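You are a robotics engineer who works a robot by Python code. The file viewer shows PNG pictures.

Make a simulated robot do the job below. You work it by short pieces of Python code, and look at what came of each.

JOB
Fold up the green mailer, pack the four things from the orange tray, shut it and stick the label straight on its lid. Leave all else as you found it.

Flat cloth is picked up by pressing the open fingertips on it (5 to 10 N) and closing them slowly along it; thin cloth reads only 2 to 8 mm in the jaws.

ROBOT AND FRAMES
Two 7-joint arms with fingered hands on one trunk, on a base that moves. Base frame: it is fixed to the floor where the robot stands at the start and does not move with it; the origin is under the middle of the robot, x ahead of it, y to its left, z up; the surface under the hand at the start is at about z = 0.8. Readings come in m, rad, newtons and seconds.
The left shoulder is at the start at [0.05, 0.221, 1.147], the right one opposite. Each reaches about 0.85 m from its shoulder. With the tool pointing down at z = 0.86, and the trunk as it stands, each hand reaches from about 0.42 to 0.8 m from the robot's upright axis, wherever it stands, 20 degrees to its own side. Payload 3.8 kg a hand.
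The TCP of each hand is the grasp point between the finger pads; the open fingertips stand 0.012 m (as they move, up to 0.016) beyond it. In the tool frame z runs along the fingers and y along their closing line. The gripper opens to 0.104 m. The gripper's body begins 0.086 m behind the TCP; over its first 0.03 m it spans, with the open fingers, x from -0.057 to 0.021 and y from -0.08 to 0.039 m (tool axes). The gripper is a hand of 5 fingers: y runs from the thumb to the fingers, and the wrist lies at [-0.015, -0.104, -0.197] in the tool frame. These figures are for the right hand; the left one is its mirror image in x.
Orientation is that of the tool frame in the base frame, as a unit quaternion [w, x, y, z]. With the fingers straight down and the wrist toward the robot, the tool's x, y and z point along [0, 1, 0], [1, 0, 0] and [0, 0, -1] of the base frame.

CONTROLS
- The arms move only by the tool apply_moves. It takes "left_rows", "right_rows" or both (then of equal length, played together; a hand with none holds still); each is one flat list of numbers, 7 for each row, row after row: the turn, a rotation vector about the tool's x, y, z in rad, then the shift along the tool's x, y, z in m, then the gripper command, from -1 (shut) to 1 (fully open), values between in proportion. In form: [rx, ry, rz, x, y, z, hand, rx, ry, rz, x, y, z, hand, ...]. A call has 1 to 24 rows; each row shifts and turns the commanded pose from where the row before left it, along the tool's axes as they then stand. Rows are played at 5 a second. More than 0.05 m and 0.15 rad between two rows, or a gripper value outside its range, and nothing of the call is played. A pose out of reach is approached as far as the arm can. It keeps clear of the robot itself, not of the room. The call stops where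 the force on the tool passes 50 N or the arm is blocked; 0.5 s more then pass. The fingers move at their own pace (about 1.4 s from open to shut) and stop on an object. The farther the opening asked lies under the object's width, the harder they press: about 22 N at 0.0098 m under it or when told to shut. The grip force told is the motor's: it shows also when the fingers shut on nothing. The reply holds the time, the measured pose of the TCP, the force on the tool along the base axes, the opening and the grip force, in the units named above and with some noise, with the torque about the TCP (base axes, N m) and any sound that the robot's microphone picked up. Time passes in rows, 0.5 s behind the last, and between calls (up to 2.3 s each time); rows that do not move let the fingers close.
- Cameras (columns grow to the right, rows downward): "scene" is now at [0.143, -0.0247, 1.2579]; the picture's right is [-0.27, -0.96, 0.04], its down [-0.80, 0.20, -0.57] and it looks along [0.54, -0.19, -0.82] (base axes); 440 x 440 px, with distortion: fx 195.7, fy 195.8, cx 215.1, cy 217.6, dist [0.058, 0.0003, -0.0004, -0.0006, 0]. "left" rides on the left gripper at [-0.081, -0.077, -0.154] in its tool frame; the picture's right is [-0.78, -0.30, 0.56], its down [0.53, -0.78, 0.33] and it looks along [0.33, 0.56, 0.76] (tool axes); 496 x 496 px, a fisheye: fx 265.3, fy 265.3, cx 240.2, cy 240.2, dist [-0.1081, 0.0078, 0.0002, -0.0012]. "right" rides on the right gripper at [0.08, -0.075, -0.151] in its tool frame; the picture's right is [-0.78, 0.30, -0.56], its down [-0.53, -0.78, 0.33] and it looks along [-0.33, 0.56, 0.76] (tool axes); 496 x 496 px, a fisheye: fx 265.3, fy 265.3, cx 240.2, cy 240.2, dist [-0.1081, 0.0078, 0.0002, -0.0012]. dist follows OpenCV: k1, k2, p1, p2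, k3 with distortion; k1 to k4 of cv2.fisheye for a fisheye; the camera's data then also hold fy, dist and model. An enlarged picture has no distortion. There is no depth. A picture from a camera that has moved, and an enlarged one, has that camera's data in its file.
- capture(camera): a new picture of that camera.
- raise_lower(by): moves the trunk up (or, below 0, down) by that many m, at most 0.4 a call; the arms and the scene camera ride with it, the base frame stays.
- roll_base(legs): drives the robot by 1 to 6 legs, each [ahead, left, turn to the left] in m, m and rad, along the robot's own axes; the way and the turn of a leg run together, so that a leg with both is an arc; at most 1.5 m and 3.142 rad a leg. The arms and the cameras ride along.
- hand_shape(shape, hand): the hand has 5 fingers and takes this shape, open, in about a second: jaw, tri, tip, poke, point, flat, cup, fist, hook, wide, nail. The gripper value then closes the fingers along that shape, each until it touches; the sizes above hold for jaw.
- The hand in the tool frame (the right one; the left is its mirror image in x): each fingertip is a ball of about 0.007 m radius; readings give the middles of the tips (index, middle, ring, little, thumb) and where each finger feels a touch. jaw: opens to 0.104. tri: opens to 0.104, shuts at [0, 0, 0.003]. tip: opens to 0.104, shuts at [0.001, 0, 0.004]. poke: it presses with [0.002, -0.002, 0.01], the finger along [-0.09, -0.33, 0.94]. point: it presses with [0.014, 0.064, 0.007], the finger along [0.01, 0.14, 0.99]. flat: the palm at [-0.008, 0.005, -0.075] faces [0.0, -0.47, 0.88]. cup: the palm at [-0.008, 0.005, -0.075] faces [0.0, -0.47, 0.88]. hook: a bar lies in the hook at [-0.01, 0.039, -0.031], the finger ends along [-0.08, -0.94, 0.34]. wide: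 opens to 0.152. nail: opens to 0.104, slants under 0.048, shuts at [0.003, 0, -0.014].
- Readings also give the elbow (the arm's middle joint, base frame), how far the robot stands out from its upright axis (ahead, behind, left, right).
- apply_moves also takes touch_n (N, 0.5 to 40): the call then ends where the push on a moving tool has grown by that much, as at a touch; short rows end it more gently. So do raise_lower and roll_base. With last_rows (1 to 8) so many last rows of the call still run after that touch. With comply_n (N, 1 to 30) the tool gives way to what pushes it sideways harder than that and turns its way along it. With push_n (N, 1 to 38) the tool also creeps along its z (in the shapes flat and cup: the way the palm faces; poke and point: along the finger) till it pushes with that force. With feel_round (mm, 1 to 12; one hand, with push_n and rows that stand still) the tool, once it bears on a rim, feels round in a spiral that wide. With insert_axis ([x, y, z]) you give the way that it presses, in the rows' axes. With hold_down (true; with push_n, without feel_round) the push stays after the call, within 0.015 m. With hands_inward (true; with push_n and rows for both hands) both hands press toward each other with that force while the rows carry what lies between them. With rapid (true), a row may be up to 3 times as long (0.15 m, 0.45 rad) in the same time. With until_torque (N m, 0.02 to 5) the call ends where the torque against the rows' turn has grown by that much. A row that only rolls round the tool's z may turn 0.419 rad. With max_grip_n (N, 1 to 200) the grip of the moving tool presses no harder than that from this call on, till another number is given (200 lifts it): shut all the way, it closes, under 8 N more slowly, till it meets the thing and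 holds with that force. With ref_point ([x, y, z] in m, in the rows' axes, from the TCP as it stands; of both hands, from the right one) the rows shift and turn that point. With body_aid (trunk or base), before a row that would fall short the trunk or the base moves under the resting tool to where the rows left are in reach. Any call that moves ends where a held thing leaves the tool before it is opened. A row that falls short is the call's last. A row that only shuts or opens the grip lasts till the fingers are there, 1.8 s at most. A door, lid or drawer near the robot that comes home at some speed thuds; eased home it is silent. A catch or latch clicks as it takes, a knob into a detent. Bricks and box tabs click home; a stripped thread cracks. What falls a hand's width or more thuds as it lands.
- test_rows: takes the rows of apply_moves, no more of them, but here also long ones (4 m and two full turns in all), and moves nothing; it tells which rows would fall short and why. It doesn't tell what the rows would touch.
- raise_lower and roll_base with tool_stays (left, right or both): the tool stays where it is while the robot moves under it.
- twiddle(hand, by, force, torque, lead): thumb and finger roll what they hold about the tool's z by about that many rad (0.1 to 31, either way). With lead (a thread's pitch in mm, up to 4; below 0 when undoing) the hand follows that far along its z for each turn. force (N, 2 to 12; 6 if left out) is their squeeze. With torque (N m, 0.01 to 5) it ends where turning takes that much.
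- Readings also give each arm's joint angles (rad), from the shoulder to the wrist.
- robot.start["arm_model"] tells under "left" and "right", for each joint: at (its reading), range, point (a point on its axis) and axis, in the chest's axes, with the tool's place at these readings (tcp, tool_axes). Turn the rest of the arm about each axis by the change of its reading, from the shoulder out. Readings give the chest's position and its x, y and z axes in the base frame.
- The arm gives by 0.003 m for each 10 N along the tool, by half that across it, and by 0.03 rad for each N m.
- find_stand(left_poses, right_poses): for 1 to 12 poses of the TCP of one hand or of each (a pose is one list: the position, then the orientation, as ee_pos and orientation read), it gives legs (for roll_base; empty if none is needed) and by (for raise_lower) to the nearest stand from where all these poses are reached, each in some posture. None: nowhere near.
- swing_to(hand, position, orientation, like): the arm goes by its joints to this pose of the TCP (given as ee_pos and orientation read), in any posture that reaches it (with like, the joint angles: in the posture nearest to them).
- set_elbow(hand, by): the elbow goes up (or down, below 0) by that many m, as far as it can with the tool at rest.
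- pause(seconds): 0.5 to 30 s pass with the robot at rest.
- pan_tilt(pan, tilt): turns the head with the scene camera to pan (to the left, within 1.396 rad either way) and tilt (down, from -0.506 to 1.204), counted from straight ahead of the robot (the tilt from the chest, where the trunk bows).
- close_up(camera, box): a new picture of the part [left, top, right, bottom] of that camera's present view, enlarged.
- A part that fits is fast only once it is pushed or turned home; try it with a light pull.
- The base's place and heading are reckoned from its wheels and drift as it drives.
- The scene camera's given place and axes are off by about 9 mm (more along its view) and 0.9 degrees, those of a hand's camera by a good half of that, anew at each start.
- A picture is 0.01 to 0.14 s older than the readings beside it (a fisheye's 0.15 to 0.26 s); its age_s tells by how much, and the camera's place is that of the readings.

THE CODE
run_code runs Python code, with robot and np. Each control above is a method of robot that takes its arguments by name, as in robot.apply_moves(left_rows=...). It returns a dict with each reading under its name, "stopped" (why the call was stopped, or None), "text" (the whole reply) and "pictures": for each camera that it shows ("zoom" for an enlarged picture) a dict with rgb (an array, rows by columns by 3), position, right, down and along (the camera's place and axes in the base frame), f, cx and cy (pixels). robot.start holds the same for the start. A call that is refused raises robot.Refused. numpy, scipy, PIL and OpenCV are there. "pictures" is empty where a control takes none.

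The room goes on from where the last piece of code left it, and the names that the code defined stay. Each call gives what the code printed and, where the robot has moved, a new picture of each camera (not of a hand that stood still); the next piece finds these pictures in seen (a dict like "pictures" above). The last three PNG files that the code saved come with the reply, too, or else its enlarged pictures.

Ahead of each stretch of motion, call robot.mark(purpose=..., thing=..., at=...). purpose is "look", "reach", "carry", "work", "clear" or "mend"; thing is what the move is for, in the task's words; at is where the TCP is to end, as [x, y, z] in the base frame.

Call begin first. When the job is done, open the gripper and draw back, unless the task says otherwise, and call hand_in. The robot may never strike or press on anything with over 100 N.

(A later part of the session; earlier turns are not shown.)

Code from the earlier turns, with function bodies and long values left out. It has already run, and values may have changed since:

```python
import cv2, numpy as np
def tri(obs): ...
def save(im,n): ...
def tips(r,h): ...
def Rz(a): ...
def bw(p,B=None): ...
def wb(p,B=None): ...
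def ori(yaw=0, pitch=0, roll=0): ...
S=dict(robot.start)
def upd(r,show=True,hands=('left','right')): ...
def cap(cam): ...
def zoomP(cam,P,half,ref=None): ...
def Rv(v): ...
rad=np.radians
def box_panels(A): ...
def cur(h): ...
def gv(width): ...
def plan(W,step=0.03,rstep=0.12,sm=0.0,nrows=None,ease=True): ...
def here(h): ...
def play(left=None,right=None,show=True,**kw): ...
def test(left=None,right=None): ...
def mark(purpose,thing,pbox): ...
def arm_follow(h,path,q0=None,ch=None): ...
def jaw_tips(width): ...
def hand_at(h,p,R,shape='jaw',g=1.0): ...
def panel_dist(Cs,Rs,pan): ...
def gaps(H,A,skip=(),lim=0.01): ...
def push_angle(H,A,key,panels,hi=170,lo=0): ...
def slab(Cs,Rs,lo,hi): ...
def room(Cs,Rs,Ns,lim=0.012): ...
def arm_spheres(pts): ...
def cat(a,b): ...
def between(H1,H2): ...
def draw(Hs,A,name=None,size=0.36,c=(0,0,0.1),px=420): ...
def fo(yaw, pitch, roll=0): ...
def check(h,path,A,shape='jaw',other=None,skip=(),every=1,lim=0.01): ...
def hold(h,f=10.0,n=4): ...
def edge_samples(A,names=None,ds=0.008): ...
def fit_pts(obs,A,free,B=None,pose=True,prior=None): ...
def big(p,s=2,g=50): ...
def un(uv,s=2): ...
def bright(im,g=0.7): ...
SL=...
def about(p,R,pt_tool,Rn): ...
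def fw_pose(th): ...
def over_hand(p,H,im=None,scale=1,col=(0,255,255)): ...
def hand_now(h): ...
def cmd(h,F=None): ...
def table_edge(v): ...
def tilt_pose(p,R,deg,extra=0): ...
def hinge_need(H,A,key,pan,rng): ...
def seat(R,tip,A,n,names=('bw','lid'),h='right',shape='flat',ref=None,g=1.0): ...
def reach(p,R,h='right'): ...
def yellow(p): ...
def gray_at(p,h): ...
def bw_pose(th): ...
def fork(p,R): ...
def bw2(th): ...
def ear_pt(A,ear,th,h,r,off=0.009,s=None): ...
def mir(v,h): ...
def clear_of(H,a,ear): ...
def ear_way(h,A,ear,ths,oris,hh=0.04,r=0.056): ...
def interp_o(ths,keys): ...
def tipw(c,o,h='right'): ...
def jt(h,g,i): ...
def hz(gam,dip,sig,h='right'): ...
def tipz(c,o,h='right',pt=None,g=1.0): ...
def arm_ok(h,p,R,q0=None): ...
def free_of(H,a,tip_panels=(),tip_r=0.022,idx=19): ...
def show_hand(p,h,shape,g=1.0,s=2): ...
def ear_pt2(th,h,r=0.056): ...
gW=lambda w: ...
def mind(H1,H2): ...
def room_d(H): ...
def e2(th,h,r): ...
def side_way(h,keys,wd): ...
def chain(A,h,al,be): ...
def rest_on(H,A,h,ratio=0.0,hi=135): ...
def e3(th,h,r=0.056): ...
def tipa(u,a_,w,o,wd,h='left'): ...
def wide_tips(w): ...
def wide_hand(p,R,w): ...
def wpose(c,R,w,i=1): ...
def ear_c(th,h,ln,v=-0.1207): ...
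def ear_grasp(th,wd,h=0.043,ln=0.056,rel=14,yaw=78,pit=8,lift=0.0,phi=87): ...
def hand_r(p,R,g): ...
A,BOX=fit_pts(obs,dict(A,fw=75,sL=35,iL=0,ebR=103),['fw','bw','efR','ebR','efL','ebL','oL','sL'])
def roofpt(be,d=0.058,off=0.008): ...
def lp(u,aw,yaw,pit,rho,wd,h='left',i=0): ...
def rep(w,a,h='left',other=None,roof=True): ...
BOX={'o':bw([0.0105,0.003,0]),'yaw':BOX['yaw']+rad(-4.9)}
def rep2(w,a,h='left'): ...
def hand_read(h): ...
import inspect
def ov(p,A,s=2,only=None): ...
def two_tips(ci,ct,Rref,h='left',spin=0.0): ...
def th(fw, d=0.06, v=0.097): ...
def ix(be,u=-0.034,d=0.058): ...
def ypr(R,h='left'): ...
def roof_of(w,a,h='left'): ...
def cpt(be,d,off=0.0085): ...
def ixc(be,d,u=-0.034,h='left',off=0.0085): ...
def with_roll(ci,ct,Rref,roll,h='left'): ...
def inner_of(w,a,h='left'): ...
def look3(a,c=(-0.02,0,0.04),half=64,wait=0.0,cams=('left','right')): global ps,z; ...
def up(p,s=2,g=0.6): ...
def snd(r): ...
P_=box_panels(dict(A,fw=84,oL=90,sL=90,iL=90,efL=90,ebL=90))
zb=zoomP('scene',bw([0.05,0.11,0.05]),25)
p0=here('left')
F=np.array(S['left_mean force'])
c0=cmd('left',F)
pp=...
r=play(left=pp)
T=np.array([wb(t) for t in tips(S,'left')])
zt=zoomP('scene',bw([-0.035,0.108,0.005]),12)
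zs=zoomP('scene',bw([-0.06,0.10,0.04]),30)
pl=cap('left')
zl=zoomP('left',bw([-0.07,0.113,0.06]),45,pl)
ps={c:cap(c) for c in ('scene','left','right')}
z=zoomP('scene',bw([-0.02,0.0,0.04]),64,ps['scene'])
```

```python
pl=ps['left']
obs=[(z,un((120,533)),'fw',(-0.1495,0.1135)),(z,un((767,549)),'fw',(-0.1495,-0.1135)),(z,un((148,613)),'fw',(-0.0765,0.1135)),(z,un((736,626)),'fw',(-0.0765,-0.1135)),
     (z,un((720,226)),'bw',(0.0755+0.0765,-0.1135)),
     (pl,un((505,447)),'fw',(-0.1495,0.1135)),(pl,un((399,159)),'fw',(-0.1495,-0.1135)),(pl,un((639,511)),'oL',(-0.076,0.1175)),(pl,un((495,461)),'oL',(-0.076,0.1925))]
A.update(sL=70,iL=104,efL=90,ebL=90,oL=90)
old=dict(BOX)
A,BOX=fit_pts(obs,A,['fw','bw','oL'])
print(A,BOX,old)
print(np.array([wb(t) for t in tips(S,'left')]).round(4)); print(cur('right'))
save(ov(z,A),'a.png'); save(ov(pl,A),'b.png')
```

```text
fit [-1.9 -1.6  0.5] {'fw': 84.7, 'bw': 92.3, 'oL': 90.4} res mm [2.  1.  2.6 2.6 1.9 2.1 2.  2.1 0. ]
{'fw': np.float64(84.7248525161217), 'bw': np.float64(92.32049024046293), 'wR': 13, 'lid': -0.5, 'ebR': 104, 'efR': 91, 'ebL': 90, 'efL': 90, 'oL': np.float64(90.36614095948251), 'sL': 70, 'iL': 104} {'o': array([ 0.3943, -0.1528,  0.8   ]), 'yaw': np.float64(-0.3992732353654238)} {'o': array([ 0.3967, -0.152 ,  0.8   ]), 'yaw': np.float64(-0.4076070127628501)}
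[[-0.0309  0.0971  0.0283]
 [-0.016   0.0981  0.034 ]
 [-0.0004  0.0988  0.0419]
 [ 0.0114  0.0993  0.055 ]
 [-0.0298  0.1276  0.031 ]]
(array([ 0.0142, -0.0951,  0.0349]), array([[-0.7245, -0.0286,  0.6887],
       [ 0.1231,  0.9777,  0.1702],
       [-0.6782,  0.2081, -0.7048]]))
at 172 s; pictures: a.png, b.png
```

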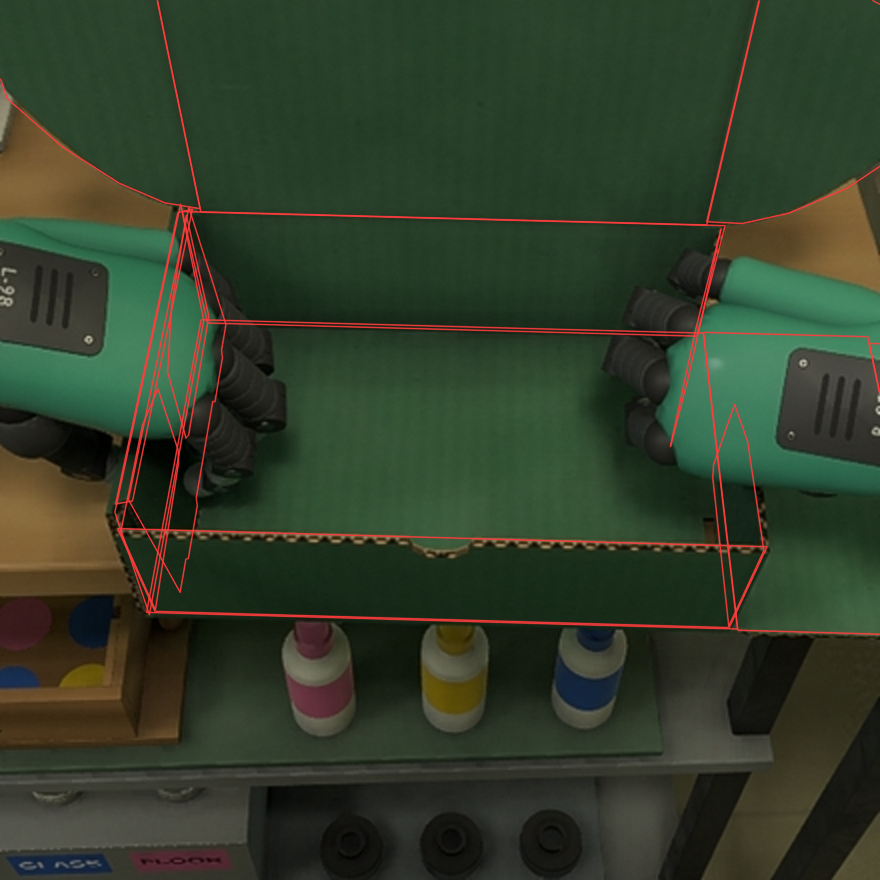

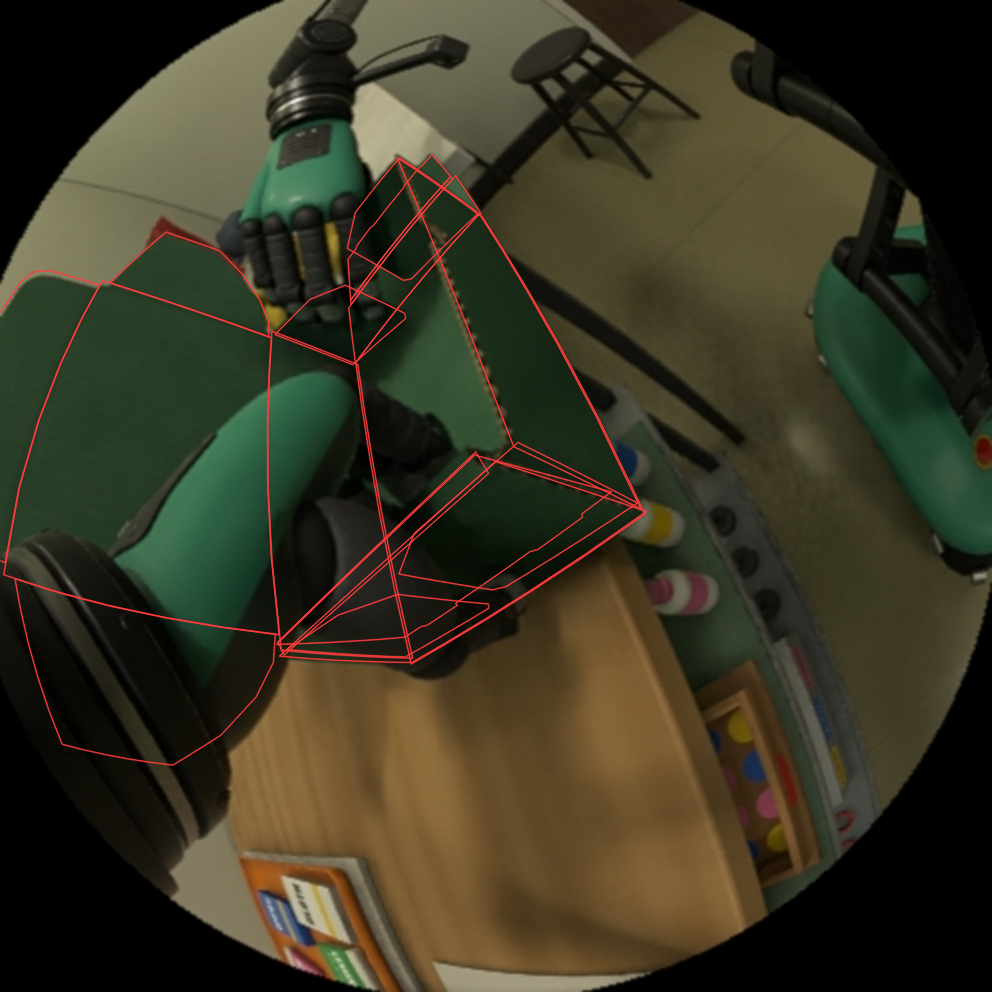

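```python
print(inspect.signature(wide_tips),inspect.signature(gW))
for w_ in (0.025,0.07,0.104): print(w_,gW(w_),np.round(wide_tips(w_),4).tolist(),np.round(jaw_tips(w_),4).tolist())
def OR(yaw,pit,roll): return ori(yaw,pit)@Rv([0,rad(roll),0])
print(ypr(OR(-88,0,6)))
L1=(np.array([-0.004,0.1150,0.032]),OR(-88,0,6),gv(0.024)); L2=(L1[0]+[0,0.0005,0],L1[1],-1.0)
pl_=plan([here('left'),L1],step=0.008,rstep=0.06)+[L2]
a=dict(A,sL=75,iL=105)
check('left',pl_,a,skip=('iL','oL','efL','ebL'),other=hand_read('right'),lim=0.02)
HL=hand_at('left',L2[0],L2[1],'jaw',gv(0.005))
def ipose(c,R,wd,h='right',i=0): return (np.array(c)-R@mir(jaw_tips(wd)[i],h),R,gv(wd))
for o in ((10,10,0),(10,10,8),(10,10,-8),(20,5,-8),(20,0,8)):
    for c in ((-0.085,0.085,0.062),(-0.060,0.110,0.086)):
        w=ipose(c,OR(*o),0.104); H=hand_at('right',w[0],w[1],'jaw',w[2]); T=w[0]+np.array(jaw_tips(0.104))@w[1].T
        q,e,pts=arm_follow('right',[here('right'),w])[-1]
        print(o,T[:4].round(3).tolist(),gaps(H,dict(a,fw=90),lim=0.012),between(H,HL),q.round(2),round(reach(w[0],w[1],'right'),3))
```

```text
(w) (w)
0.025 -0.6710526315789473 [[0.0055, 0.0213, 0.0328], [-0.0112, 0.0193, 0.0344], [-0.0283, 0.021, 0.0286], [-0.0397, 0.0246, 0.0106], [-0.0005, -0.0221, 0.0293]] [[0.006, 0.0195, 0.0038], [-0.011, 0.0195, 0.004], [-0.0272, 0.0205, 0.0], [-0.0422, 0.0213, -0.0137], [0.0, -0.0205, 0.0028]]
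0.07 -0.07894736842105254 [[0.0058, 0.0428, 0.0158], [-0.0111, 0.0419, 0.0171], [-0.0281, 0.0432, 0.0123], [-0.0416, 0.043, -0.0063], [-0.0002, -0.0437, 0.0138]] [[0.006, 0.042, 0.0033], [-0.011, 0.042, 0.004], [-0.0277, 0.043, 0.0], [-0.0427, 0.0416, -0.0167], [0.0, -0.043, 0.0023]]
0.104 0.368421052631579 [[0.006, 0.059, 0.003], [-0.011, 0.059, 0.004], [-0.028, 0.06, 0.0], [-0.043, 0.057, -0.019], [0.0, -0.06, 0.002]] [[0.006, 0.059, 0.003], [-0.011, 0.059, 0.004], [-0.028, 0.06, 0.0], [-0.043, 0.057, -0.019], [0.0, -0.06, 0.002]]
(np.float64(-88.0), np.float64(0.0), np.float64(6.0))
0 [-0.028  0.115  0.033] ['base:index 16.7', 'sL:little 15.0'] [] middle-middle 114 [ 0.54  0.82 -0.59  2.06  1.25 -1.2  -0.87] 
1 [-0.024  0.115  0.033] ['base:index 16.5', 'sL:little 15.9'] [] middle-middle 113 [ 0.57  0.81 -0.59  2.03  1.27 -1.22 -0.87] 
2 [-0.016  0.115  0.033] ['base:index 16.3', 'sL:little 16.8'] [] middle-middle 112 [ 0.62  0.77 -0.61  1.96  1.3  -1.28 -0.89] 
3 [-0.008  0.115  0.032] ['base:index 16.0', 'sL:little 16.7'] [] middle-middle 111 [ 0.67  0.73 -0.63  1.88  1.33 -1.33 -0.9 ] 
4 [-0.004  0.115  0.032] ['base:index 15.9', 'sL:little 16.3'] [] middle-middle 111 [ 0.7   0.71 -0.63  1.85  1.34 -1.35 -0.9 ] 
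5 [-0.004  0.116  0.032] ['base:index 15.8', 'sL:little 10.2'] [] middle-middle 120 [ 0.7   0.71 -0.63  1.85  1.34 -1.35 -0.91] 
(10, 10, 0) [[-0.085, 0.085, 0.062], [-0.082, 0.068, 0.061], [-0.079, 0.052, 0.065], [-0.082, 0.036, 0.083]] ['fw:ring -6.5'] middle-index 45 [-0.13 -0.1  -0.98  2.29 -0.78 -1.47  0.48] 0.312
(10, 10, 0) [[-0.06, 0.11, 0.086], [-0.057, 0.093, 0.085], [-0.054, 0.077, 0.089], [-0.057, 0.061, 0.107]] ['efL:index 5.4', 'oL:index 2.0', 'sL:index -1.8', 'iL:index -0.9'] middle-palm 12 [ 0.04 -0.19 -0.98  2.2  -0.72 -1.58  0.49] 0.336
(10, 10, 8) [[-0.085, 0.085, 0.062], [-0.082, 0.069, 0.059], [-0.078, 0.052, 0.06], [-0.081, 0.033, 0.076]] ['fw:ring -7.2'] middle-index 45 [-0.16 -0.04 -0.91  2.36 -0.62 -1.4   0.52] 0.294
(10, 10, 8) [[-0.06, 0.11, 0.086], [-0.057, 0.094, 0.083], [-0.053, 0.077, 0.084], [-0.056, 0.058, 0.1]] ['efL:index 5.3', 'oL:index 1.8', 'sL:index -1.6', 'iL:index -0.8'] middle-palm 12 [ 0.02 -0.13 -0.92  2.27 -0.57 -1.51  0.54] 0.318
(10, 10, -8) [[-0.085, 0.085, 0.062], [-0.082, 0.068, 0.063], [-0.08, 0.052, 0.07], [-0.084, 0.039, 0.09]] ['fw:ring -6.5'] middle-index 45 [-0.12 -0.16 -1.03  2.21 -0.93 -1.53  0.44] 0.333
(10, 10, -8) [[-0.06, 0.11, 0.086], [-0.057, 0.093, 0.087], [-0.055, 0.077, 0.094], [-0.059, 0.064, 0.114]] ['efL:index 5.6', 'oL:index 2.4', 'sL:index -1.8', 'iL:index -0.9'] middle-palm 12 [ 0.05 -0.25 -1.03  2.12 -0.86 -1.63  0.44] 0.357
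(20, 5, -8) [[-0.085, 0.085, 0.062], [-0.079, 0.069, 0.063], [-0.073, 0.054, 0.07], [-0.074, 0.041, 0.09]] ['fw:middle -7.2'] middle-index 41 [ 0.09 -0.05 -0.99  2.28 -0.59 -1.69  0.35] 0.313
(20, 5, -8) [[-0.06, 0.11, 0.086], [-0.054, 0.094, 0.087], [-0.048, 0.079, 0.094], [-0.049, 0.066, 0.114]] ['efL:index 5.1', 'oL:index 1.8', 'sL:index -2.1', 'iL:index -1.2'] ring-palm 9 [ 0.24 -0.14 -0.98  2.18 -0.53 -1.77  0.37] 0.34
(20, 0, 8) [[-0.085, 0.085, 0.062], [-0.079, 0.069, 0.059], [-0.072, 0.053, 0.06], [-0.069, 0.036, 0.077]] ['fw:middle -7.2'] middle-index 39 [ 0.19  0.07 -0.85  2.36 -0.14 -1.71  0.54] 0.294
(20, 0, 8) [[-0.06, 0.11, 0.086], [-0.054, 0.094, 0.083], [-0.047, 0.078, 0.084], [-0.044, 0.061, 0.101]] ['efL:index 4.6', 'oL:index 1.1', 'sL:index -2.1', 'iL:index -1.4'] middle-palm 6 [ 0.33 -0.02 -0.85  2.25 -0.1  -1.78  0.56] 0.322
at 172 s; pictures: none, as the robot has not moved
```

```python
WD=0.035
r0=cmd('right',np.array([0,-1.5,11.])); rm=cur('right')
R1=(rm[0]+[0,0,0.001],rm[1],gv(0.0)); R1b=(rm[0]+[-0.002,-0.004,0.004],rm[1],gv(0.028))
R2=(rm[0]+[-0.018,-0.008,0.045],rm[1],gv(WD)); R3=(np.array([-0.035,-0.075,0.118]),OR(55,12,-22),gv(WD))
R4=ipose((-0.103,0.0,0.095),OR(15,15,-8),WD,i=4); R5=ipose((-0.099,0.035,0.066),OR(8,15,-5),WD,i=4); R6=ipose((-0.0835,0.04,0.060),OR(8,15,-5),WD,i=4)
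print(ypr(rm[1]))
pr=plan([R1b,R2,R3,R4,R5],step=0.022,rstep=0.13,sm=0.01)
a=dict(A,sL=75,iL=105,ebR=95)
check('right',[R1]+pr+[R6],a,other=HL,lim=0.012)
R7=ipose((-0.058,0.075,0.094),OR(8,12,-7),WD); R8=ipose((-0.060,0.110,0.092),OR(8,10,-8),WD); R9=ipose((-0.060,0.110,0.084),OR(8,10,-8),WD)
print(); check('right',[R6]+plan([R6,R7,R8],step=0.015,sm=0.005)+[R9],dict(a,fw=90),other=HL,lim=0.012)
```

```text
(np.float64(91.7), np.float64(12.0), np.float64(-43.9))
0 [ 0.014 -0.095  0.036] ['efR:thumb -0.3', 'ebR:thumb -6.6'] [] middle-middle 116 [ 0.54  1.11 -0.88  2.14  1.02 -0.35 -0.89] 
1 [ 0.012 -0.099  0.039] ['efR:palm 10.5', 'ebR:thumb 3.8'] [] middle-middle 112 [ 0.54  1.13 -0.88  2.16  1.03 -0.34 -0.9 ] 
2 [ 0.008 -0.1    0.049] ['ebR:thumb 5.8'] [] middle-middle 114 [ 0.54  1.15 -0.86  2.19  1.02 -0.35 -0.87] 
3 [ 0.001 -0.102  0.068] ['ebR:thumb 11.2'] [] middle-middle 121 [ 0.54  1.2  -0.83  2.25  1.02 -0.38 -0.82] 
4 [-0.006 -0.101  0.083] [] [] middle-middle 124 [ 0.5   1.2  -0.76  2.31  0.92 -0.44 -0.65] 
5 [-0.012 -0.096  0.09 ] ['efR:thumb 11.9'] [] middle-middle 121 [ 0.45  1.14 -0.68  2.37  0.75 -0.58 -0.42] 
6 [-0.018 -0.09   0.097] [] [] middle-middle 119 [ 0.43  1.07 -0.64  2.41  0.66 -0.73 -0.25] 
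7 [-0.024 -0.085  0.104] [] [] index-palm 117 [ 0.44  0.99 -0.62  2.44  0.59 -0.9  -0.11] 
8 [-0.03  -0.08   0.111] [] [] index-palm 114 [ 0.47  0.91 -0.62  2.47  0.54 -1.06  0.  ] 
9 [-0.035 -0.074  0.118] [] [] index-palm 111 [ 0.5   0.82 -0.64  2.48  0.49 -1.22  0.11] 
10 [-0.044 -0.059  0.115] [] [] index-palm 100 [ 0.49  0.72 -0.7   2.5   0.32 -1.33  0.24] 
11 [-0.052 -0.045  0.113] [] [] index-palm 90 [ 0.49  0.62 -0.77  2.5   0.17 -1.44  0.35] 
12 [-0.06 -0.03  0.11] [] [] index-palm 79 [ 0.48  0.52 -0.84  2.48  0.01 -1.55  0.45] 
13 [-0.068 -0.015  0.108] [] [] index-palm 70 [ 0.48  0.42 -0.91  2.46 -0.13 -1.64  0.55] 
14 [-0.076 -0.     0.105] [] [] index-index 61 [ 0.48  0.33 -0.98  2.42 -0.25 -1.73  0.64] 
15 [-0.079  0.015  0.096] [] [] index-index 48 [ 0.47  0.26 -1.03  2.36 -0.35 -1.77  0.72] 
16 [-0.076  0.031  0.082] ['fw:thumb 9.7'] [] index-index 34 [ 0.46  0.21 -1.06  2.28 -0.4  -1.75  0.78] 
17 [-0.075  0.039  0.075] ['fw:thumb 9.2'] [] index-palm 26 [ 0.46  0.19 -1.07  2.24 -0.43 -1.75  0.82] 
18 [-0.06   0.044  0.069] ['fw:thumb -5.6'] [] index-index 14 [ 0.47  0.18 -1.05  2.19 -0.41 -1.71  0.82] 

0 [-0.06   0.044  0.069] ['fw:thumb -0.0'] [] index-index 14 [ 0.03 -0.16 -0.82  2.19 -0.74 -1.44  0.4 ] 
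1 [-0.06   0.044  0.069] ['fw:thumb 0.0'] [] index-index 14 [ 0.03 -0.16 -0.82  2.19 -0.74 -1.44  0.4 ] 
2 [-0.064  0.048  0.074] ['fw:thumb 4.2'] [] index-index 12 [ 0.04 -0.17 -0.84  2.19 -0.76 -1.46  0.4 ] 
3 [-0.072  0.056  0.083] [] [] index-palm 10 [ 0.05 -0.21 -0.87  2.18 -0.79 -1.52  0.38] 
4 [-0.081  0.065  0.092] [] [] index-palm 12 [ 0.06 -0.25 -0.9   2.16 -0.83 -1.57  0.37] 
5 [-0.083  0.079  0.093] [] [] middle-palm 7 [ 0.08 -0.29 -0.92  2.11 -0.85 -1.59  0.38] 
6 [-0.083  0.094  0.092] ['oL:index 11.4', 'sL:index 5.8', 'iL:index 5.8'] [] middle-palm 1 [ 0.09 -0.33 -0.94  2.06 -0.87 -1.61  0.39] 
7 [-0.084  0.101  0.092] ['efL:index 9.7', 'oL:index 6.6', 'sL:index 2.6', 'iL:index 3.5'] [] middle-palm -2 [ 0.1  -0.35 -0.95  2.03 -0.87 -1.62  0.4 ] 
8 [-0.084  0.101  0.084] ['fw:index 9.5', 'efL:index 2.1', 'oL:index 0.4', 'sL:index -5.4', 'iL:index -4.5'] [] middle-palm -4 [ 0.09 -0.34 -0.94  2.02 -0.87 -1.6   0.42]
at 172 s; pictures: none, as the robot has not moved
```

```python
L1=(np.array([0.005,0.1150,0.032]),OR(-88,0,4),gv(0.024)); L2=(L1[0]+[0,0.0005,0],L1[1],-1.0)
pl_=plan([here('left'),L1],step=0.009,rstep=0.06)+[L2]
check('left',pl_[-2:],dict(A,sL=75,iL=105),skip=('iL','oL','efL','ebL'),lim=0.025)
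HL=hand_at('left',L2[0],L2[1],'jaw',gv(0.005))
R2=(rm[0]+[-0.010,-0.008,0.045],rm[1],gv(WD)); R3=(np.array([-0.018,-0.070,0.112]),OR(55,16,-25),gv(WD))
R4=ipose((-0.100,0.0,0.094),OR(12,20,-10),WD,i=4); R5=ipose((-0.099,0.035,0.066),OR(4,18,-7),WD,i=4); R6=ipose((-0.0835,0.04,0.060),OR(4,18,-7),WD,i=4)
pr=plan([R1b,R2,R3,R4,R5],step=0.024,rstep=0.14,sm=0.01)
R7=ipose((-0.062,0.075,0.094),OR(2,18,-8),WD); R8=ipose((-0.064,0.110,0.093),OR(2,18,-8),WD); R9=ipose((-0.064,0.110,0.084),OR(2,18,-8),WD)
full=[R1]+pr+[R6]+plan([R6,R7,R8],step=0.015,sm=0.005)[1:]+[R9]
check('right',full,a,other=HL,lim=0.012)
def toW(path): return [(w[0],w[1],gW((w[2]+1)*0.052) if w[2]>-0.999 else -1.0) for w in path]
test(right=toW([r0]+full[:len(pr)+2]));
```

```text
0 [0.005 0.115 0.032] ['base:index 16.1', 'bw:little 15.5', 'lid:palm 14.2', 'wL:palm 14.3', 'sL:little 15.5'] []  [ 0.74  0.68 -0.65  1.78  1.36 -1.38 -0.91] 
1 [0.005 0.116 0.032] ['base:index 15.9', 'bw:little 15.4', 'lid:palm 14.2', 'wL:palm 14.3', 'sL:little 9.7'] []  [ 0.74  0.68 -0.65  1.78  1.37 -1.38 -0.91] 
0 [ 0.014 -0.095  0.036] ['efR:thumb -0.3', 'ebR:thumb -6.6'] [] middle-middle 116 [ 0.54  1.11 -0.88  2.14  1.02 -0.35 -0.89] 
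1 [ 0.012 -0.099  0.039] ['efR:palm 10.5', 'ebR:thumb 3.8'] [] middle-middle 112 [ 0.54  1.13 -0.88  2.16  1.03 -0.34 -0.9 ] 
2 [ 0.01 -0.1   0.05] ['ebR:thumb 5.8'] [] middle-middle 116 [ 0.55  1.15 -0.87  2.19  1.03 -0.36 -0.88] 
3 [ 0.006 -0.102  0.072] ['ebR:thumb 11.8'] [] middle-middle 123 [ 0.56  1.19 -0.83  2.24  1.05 -0.38 -0.84] 
4 [ 0.001 -0.098  0.085] [] [] middle-middle 123 [ 0.5   1.17 -0.75  2.3   0.87 -0.47 -0.59] 
5 [-0.004 -0.092  0.091] [] [] middle-middle 119 [ 0.44  1.09 -0.67  2.35  0.69 -0.61 -0.36] 
6 [-0.008 -0.085  0.098] [] [] middle-middle 116 [ 0.41  1.   -0.63  2.39  0.56 -0.76 -0.19] 
7 [-0.013 -0.078  0.104] [] [] index-palm 111 [ 0.41  0.91 -0.62  2.42  0.47 -0.93 -0.06] 
8 [-0.017 -0.071  0.111] [] [] index-palm 108 [ 0.43  0.81 -0.62  2.44  0.39 -1.09  0.06] 
9 [-0.027 -0.059  0.111] [] [] index-palm 99 [ 0.41  0.7  -0.67  2.47  0.22 -1.22  0.18] 
10 [-0.038 -0.045  0.11 ] [] [] index-palm 90 [ 0.39  0.59 -0.74  2.48  0.03 -1.34  0.29] 
11 [-0.049 -0.031  0.108] [] [] index-palm 82 [ 0.37  0.48 -0.81  2.48 -0.15 -1.45  0.38] 
12 [-0.06  -0.017  0.107] [] [] index-index 74 [ 0.36  0.38 -0.89  2.45 -0.32 -1.55  0.47] 
13 [-0.071 -0.004  0.106] [] [] index-index 68 [ 0.35  0.28 -0.96  2.41 -0.47 -1.64  0.56] 
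14 [-0.077  0.012  0.099] [] [] index-index 59 [ 0.34  0.19 -1.02  2.35 -0.58 -1.7   0.64] 
15 [-0.076  0.029  0.084] ['fw:thumb 9.0'] [] index-index 44 [ 0.33  0.12 -1.04  2.26 -0.64 -1.71  0.71] 
16 [-0.076  0.037  0.076] ['fw:thumb 9.2'] [] index-palm 37 [ 0.33  0.09 -1.05  2.21 -0.66 -1.72  0.75] 
17 [-0.06   0.042  0.07 ] ['fw:thumb -5.6'] [] index-index 23 [ 0.35  0.08 -1.03  2.16 -0.64 -1.68  0.76] 
18 [-0.064  0.046  0.073] ['fw:thumb -1.9'] [] index-palm 22 [ 0.35  0.06 -1.04  2.15 -0.65 -1.7   0.76] 
19 [-0.072  0.054  0.08 ] ['fw:thumb 5.4'] [] index-palm 23 [ 0.36  0.03 -1.07  2.14 -0.69 -1.74  0.76] 
20 [-0.08   0.062  0.086] [] [] index-palm 25 [ 0.37 -0.01 -1.1   2.13 -0.72 -1.78  0.76] 
21 [-0.087  0.072  0.091] [] [] index-palm 28 [ 0.37 -0.05 -1.12  2.11 -0.75 -1.81  0.76] 
22 [-0.087  0.084  0.09 ] [] [] middle-palm 24 [ 0.38 -0.08 -1.14  2.07 -0.76 -1.81  0.77] 
23 [-0.088  0.097  0.09 ] ['oL:index 11.3', 'sL:index 5.9', 'iL:index 6.1'] [] middle-palm 21 [ 0.39 -0.12 -1.15  2.02 -0.77 -1.81  0.78] 
24 [-0.088  0.104  0.09 ] ['efL:index 9.7', 'oL:index 7.6', 'sL:index 3.7', 'iL:index 4.6'] [] middle-palm 20 [ 0.4  -0.14 -1.16  2.   -0.77 -1.81  0.79] 
25 [-0.088  0.104  0.081] ['efL:index 1.1', 'oL:index 0.4', 'sL:index -5.3', 'iL:index -4.4'] [] middle-palm 18 [ 0.39 -0.12 -1.16  1.99 -0.77 -1.8   0.81] 
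TEST 18 rows: every row is in reach
right fingertips at the last pose, as now bent (base frame): [[0.362, -0.084, 0.864], [0.354, -0.103, 0.866], [0.347, -0.117, 0.872], [0.337, -0.129, 0.886], [0.345, -0.092, 0.865]]
at 172 s; pictures: scene
```

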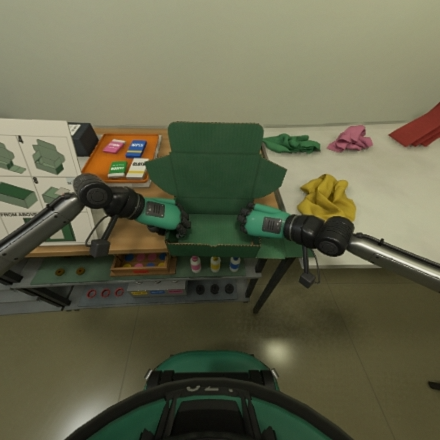

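```python
mark('mend','green mailer',L2[0])
r=play(left=pl_); snd(r)
r=robot.apply_moves(left_rows=[0,0,0,0,0,0,-1.0]*4,push_n=16,hold_down=True); upd(r); snd(r)
print(np.array([wb(t) for t in tips(S,'left')]).round(4))
zs=zoomP('scene',bw([-0.03,0.10,0.04]),30); save(up(zs),'b.png')
pl=cap('left'); save(up(pl,g=0.7),'a.png')
```

```text
t 174.7 stopped: None
  left box [0.0069 0.1171 0.0305] F [-0.8669  4.6269 -0.4   ] w 0.0135 gf 21.7 q [0.738, 0.675, -0.648, 1.768, 1.358, -1.386, -0.925]
  right box [ 0.0141 -0.094   0.036 ] F [ 0.7487 -2.289  12.2   ] w 0.0 gf 21.7 q [0.546, 1.108, -0.888, 2.142, 1.018, -0.346, -0.899]
  | left_touch: [[-0.0056, 0.009, 0.0034], [0.0116, 0.0098, 0.0018], [0.0273, 0.01, 0.0005], [0.0427, 0.0105, -0.0125], [0.0007, 0.0004, 0.0007]]
  | right_touch: [[0.0075, 0.0014, 0.0013], [-0.012, -0.0005, 0.0015], [-0.0278, -0.0011, -0.002], [-0.0407, 0.0012, -0.0113], [-0.0054, -0.0038, 0.0026]]
  | left joints allow a turn about the tool's z of: [2.443, -2.618]
  err left [ 1.9102  1.5944 -1.5   ] mm 0.5 deg
SOUND []
t 175.8 stopped: None
  left box [0.006  0.1183 0.0289] F [-4.0271  7.7436 16.1   ] w 0.0134 gf 21.8 q [0.73, 0.677, -0.646, 1.765, 1.358, -1.372, -0.932]
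  right box [ 0.0138 -0.0944  0.0359] F [ 3.5287 -2.9611 12.1   ] w 0.0 gf 22.2 q [0.548, 1.107, -0.892, 2.136, 1.023, -0.346, -0.904]
  | left_mean force: [-0.5, 7.14, 11.33]
  | left_touch: [[-0.0056, 0.0083, 0.002], [0.0107, 0.0086, 0.002], [0.0273, 0.0107, -0.0012], [0.0426, 0.0104, -0.0115], [-0.0009, -0.0006, 0.0012]]
  | right_mean force: [1.25, -2.95, 11.15]
  | right_touch: [[0.0078, 0.001, 0.0018], [-0.0114, -0.0009, 0.0019], [-0.0283, -0.0012, -0.0019], [-0.0408, 0.001, -0.0112], [-0.0048, -0.0046, 0.0034]]
  | left joints allow a turn about the tool's z of: [2.443, -2.793]
SOUND []
[[0.0005 0.1046 0.0262]
 [0.0178 0.1053 0.0279]
 [0.0331 0.1045 0.031 ]
 [0.0486 0.1048 0.044 ]
 [0.0056 0.1238 0.0277]]
at 176 s; pictures: scene, left, b.png, a.png
```

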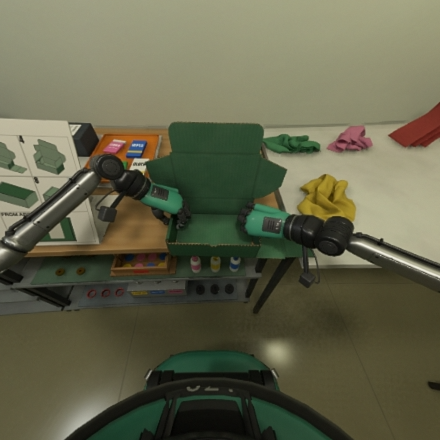

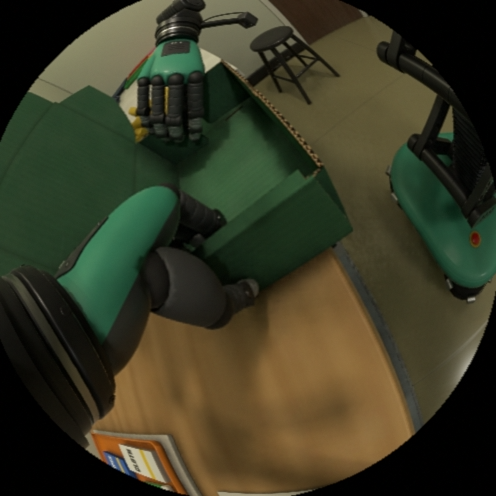

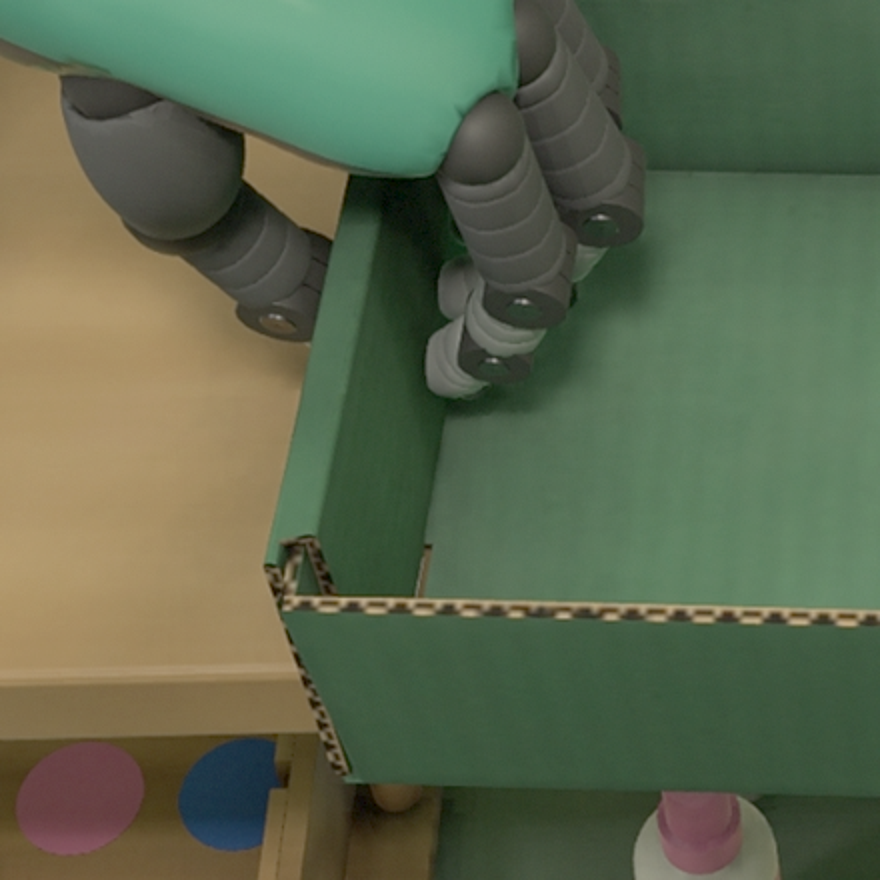

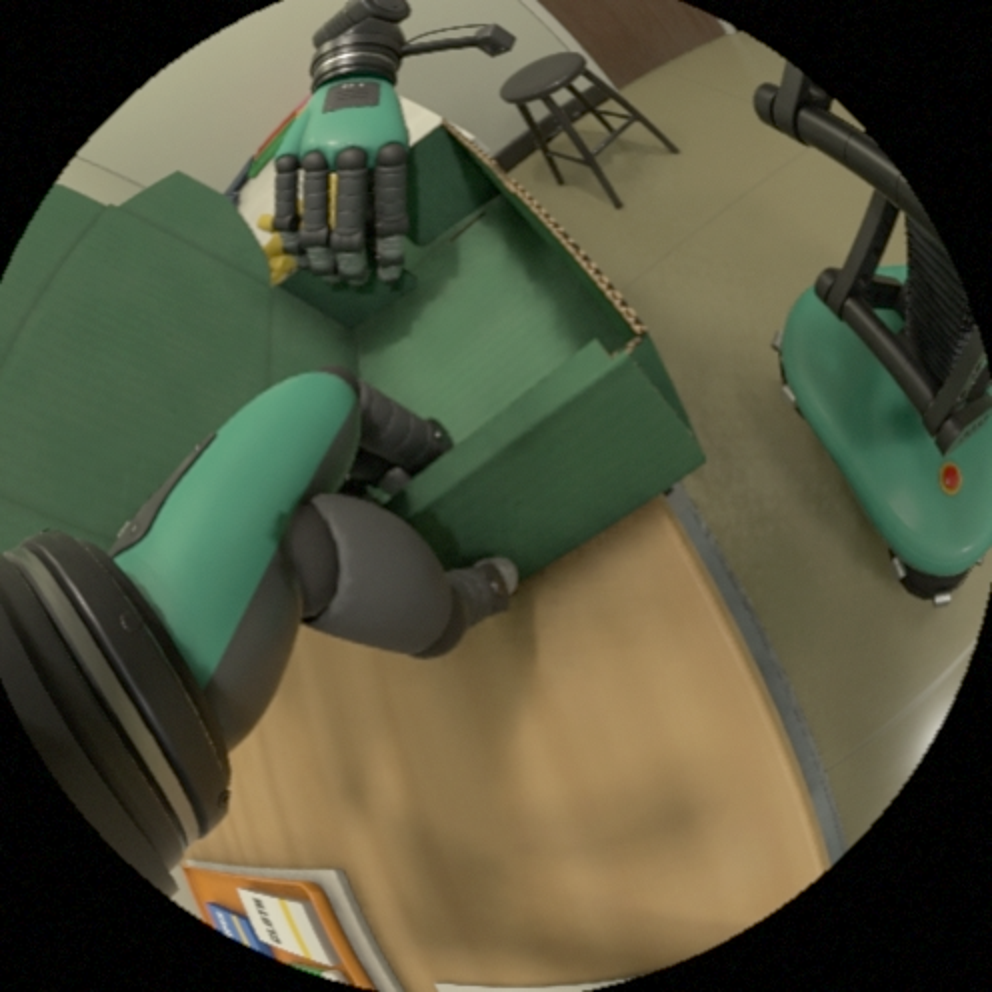

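```python
rm=cur('right'); r0=cmd('right',np.array([1.5,-2.5,12.]))
R1=(rm[0]+[0,0,0.001],rm[1],-1.0); R1b=(rm[0]+[-0.002,-0.004,0.003],rm[1],gv(0.028))
R2=(rm[0]+[-0.010,-0.008,0.045],rm[1],gv(WD))
pr=[r0,R1,R1b]+plan([R1b,R2,R3,R4,R5],step=0.024,rstep=0.14,sm=0.01)
pr=toW(pr)
mark('reach','green mailer',R5[0])
r=play(right=pr); snd(r)
print(np.array([wb(t) for t in tips(S,'right')]).round(4))
look3(dict(A,sL=75,iL=105,ebR=92))
```

```text
t 180.4 stopped: None
  left box [0.0071 0.1169 0.0271] F [-2.7341  4.1647 16.1   ] w 0.0137 gf 22.2 q [0.73, 0.675, -0.646, 1.765, 1.356, -1.37, -0.932]
  right box [-0.0771  0.037   0.074 ] F [-0.2332  0.5528 -1.    ] w 0.0349 gf 0.1 q [0.314, 0.098, -1.044, 2.21, -0.656, -1.703, 0.74]
  | left_touch: [[-0.005, 0.0085, 0.0016], [0.0106, 0.009, 0.002], [0.0274, 0.0105, -0.0011], [0.0426, 0.0101, -0.0116], [0.0003, -0.0012, 0.0011]]
  | right joints allow a turn about the tool's z of: [0.698, -4.712]
  err right [-1.4333  0.0893 -2.3942] mm 0.7 deg
SOUND []
[[-0.0529  0.0445  0.0765]
 [-0.0531  0.0272  0.0788]
 [-0.0516  0.0115  0.0848]
 [-0.0541 -0.0025  0.1001]
 [-0.0995  0.035   0.064 ]]
at 180 s; pictures: scene, right, a.png, b.png, c.png
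```

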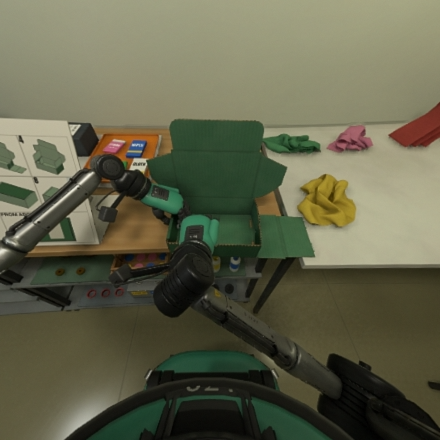

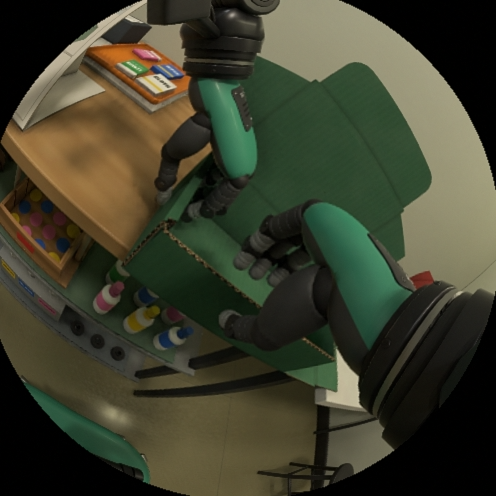

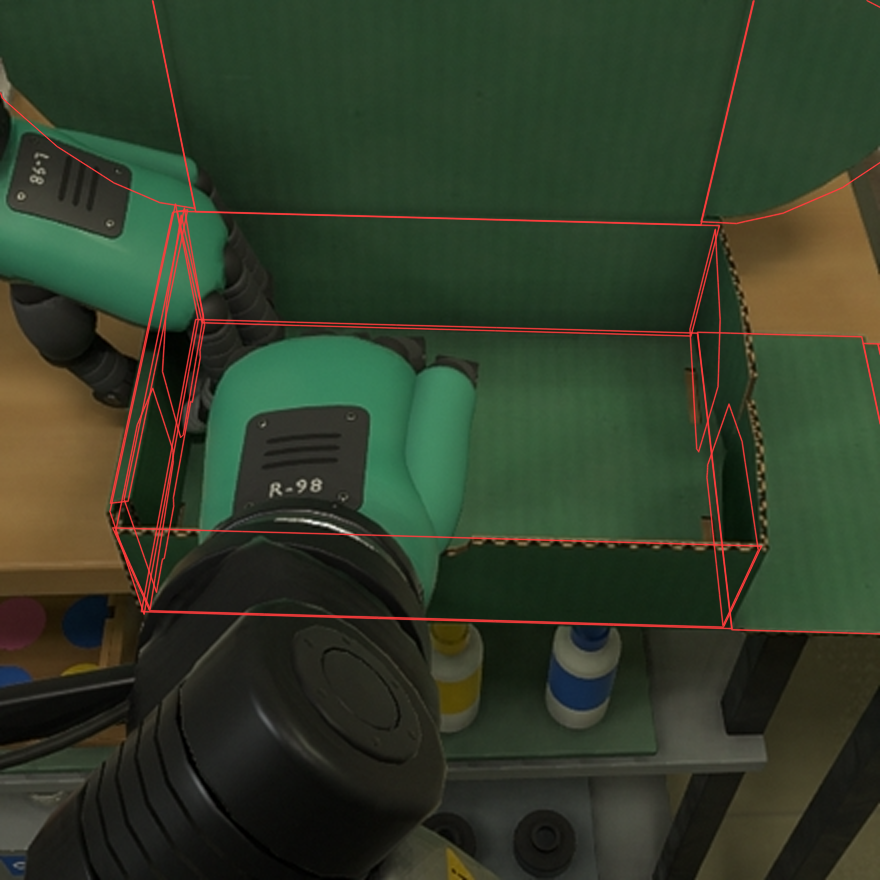

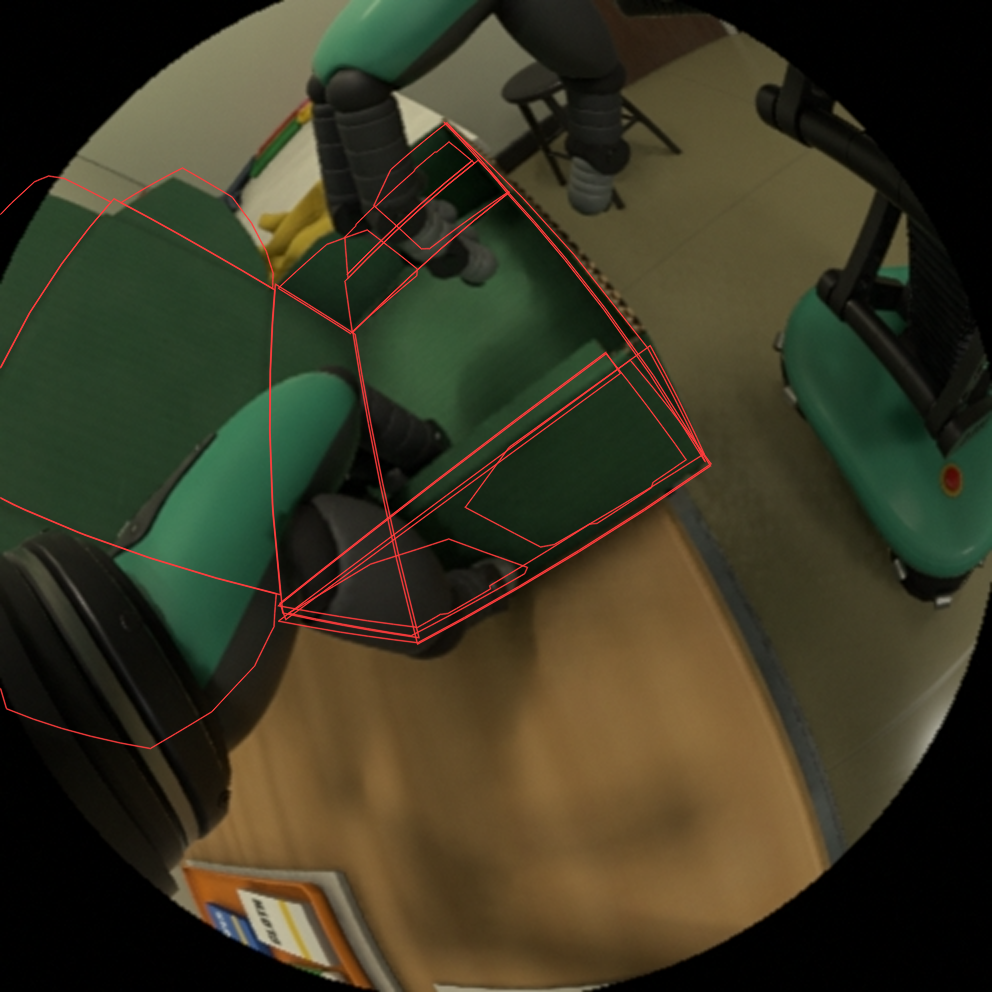

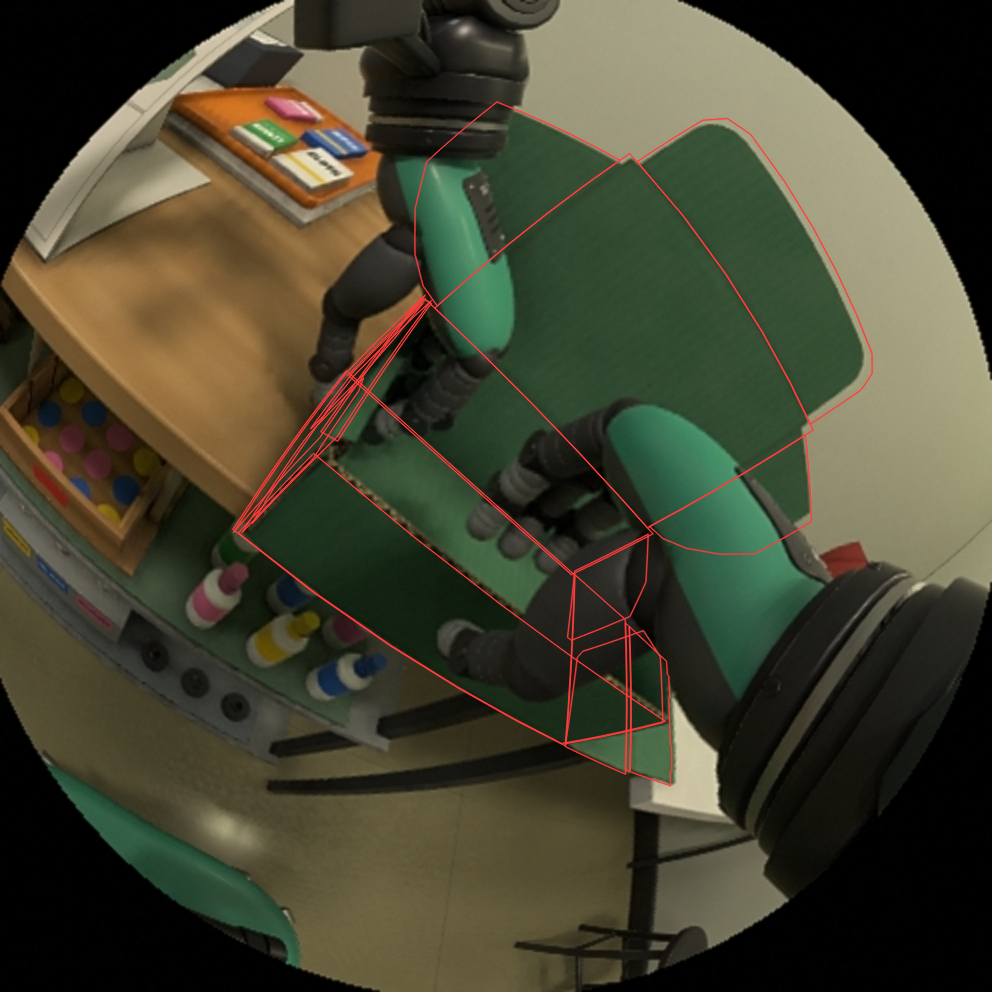

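```python
A.update(bw=90.5,ebR=76,efR=83)
def hereW(h):
    p,R=cur(h); return (p,R,gv(WD))
R6=ipose((-0.082,0.04,0.060),OR(4,18,-7),WD,i=4)
pp=toW(plan([hereW('right'),R6],step=0.003))
mark('work','green mailer',R6[0])
r=play(right=pp,touch_n=9); snd(r)
print(np.array([wb(t) for t in tips(S,'right')]).round(4))
upd(robot.pause(seconds=0.5))
pl=cap('left'); zl=zoomP('left',bw([-0.07,0.11,0.07]),40,pl); save(up(zl),'a.png')
prr=cap('right'); zr=zoomP('right',bw([-0.07,0.11,0.06]),40,prr); save(up(zr),'b.png')
zs=zoomP('scene',bw([-0.05,0.108,0.03]),16); save(up(zs,g=0.45),'c.png')
```

```text
t 182.5 stopped: None
  left box [0.0071 0.1169 0.0271] F [-1.3563  3.9863 14.8   ] w 0.0137 gf 22.3 q [0.73, 0.675, -0.646, 1.765, 1.356, -1.368, -0.93]
  right box [-0.0588  0.0419  0.0689] F [-2.813  -0.5357  0.7   ] w 0.0349 gf 0.1 q [0.349, 0.08, -1.018, 2.154, -0.625, -1.679, 0.756]
  | left_touch: [[-0.0046, 0.0093, 0.0022], [0.0112, 0.0088, 0.002], [0.0265, 0.0105, -0.0018], [0.0438, 0.0098, -0.0117], [0.0004, 0.0003, 0.0015]]
  | right_touch: [-, -, -, -, [-0.0014, -0.0217, 0.0049]]
  | right joints allow a turn about the tool's z of: [0.698, -4.712]
  err right [-0.1934 -0.0365 -1.4942] mm 0.4 deg
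SOUND []
[[-0.0346  0.0492  0.0715]
 [-0.0349  0.0319  0.0736]
 [-0.0336  0.0161  0.0795]
 [-0.0362  0.0019  0.0947]
 [-0.0838  0.0378  0.0583]]
t 183.2 stopped: None
  left box [0.0071 0.1169 0.0271] F [-1.8271  4.3303 14.4   ] w 0.0137 gf 22.3 q [0.73, 0.675, -0.646, 1.765, 1.356, -1.368, -0.93]
  right box [-0.0588  0.0416  0.0688] F [-2.918  -2.8593 -0.2   ] w 0.0339 gf 0.0 q [0.349, 0.08, -1.018, 2.154, -0.625, -1.677, 0.756]
  | left_mean force: [-0.02, 4.49, 14.66]
  | left_touch: [[-0.0049, 0.0094, 0.0026], [0.0106, 0.0088, 0.0023], [0.0264, 0.0095, -0.0018], [0.043, 0.0098, -0.012], [0.0007, 0.0, 0.0011]]
  | right_mean force: [-2.26, -0.24, 0.85]
  | right_touch: [-, -, -, -, [-0.0002, -0.0199, 0.0053]]
at 183 s; pictures: scene, right, a.png, b.png, c.png
```

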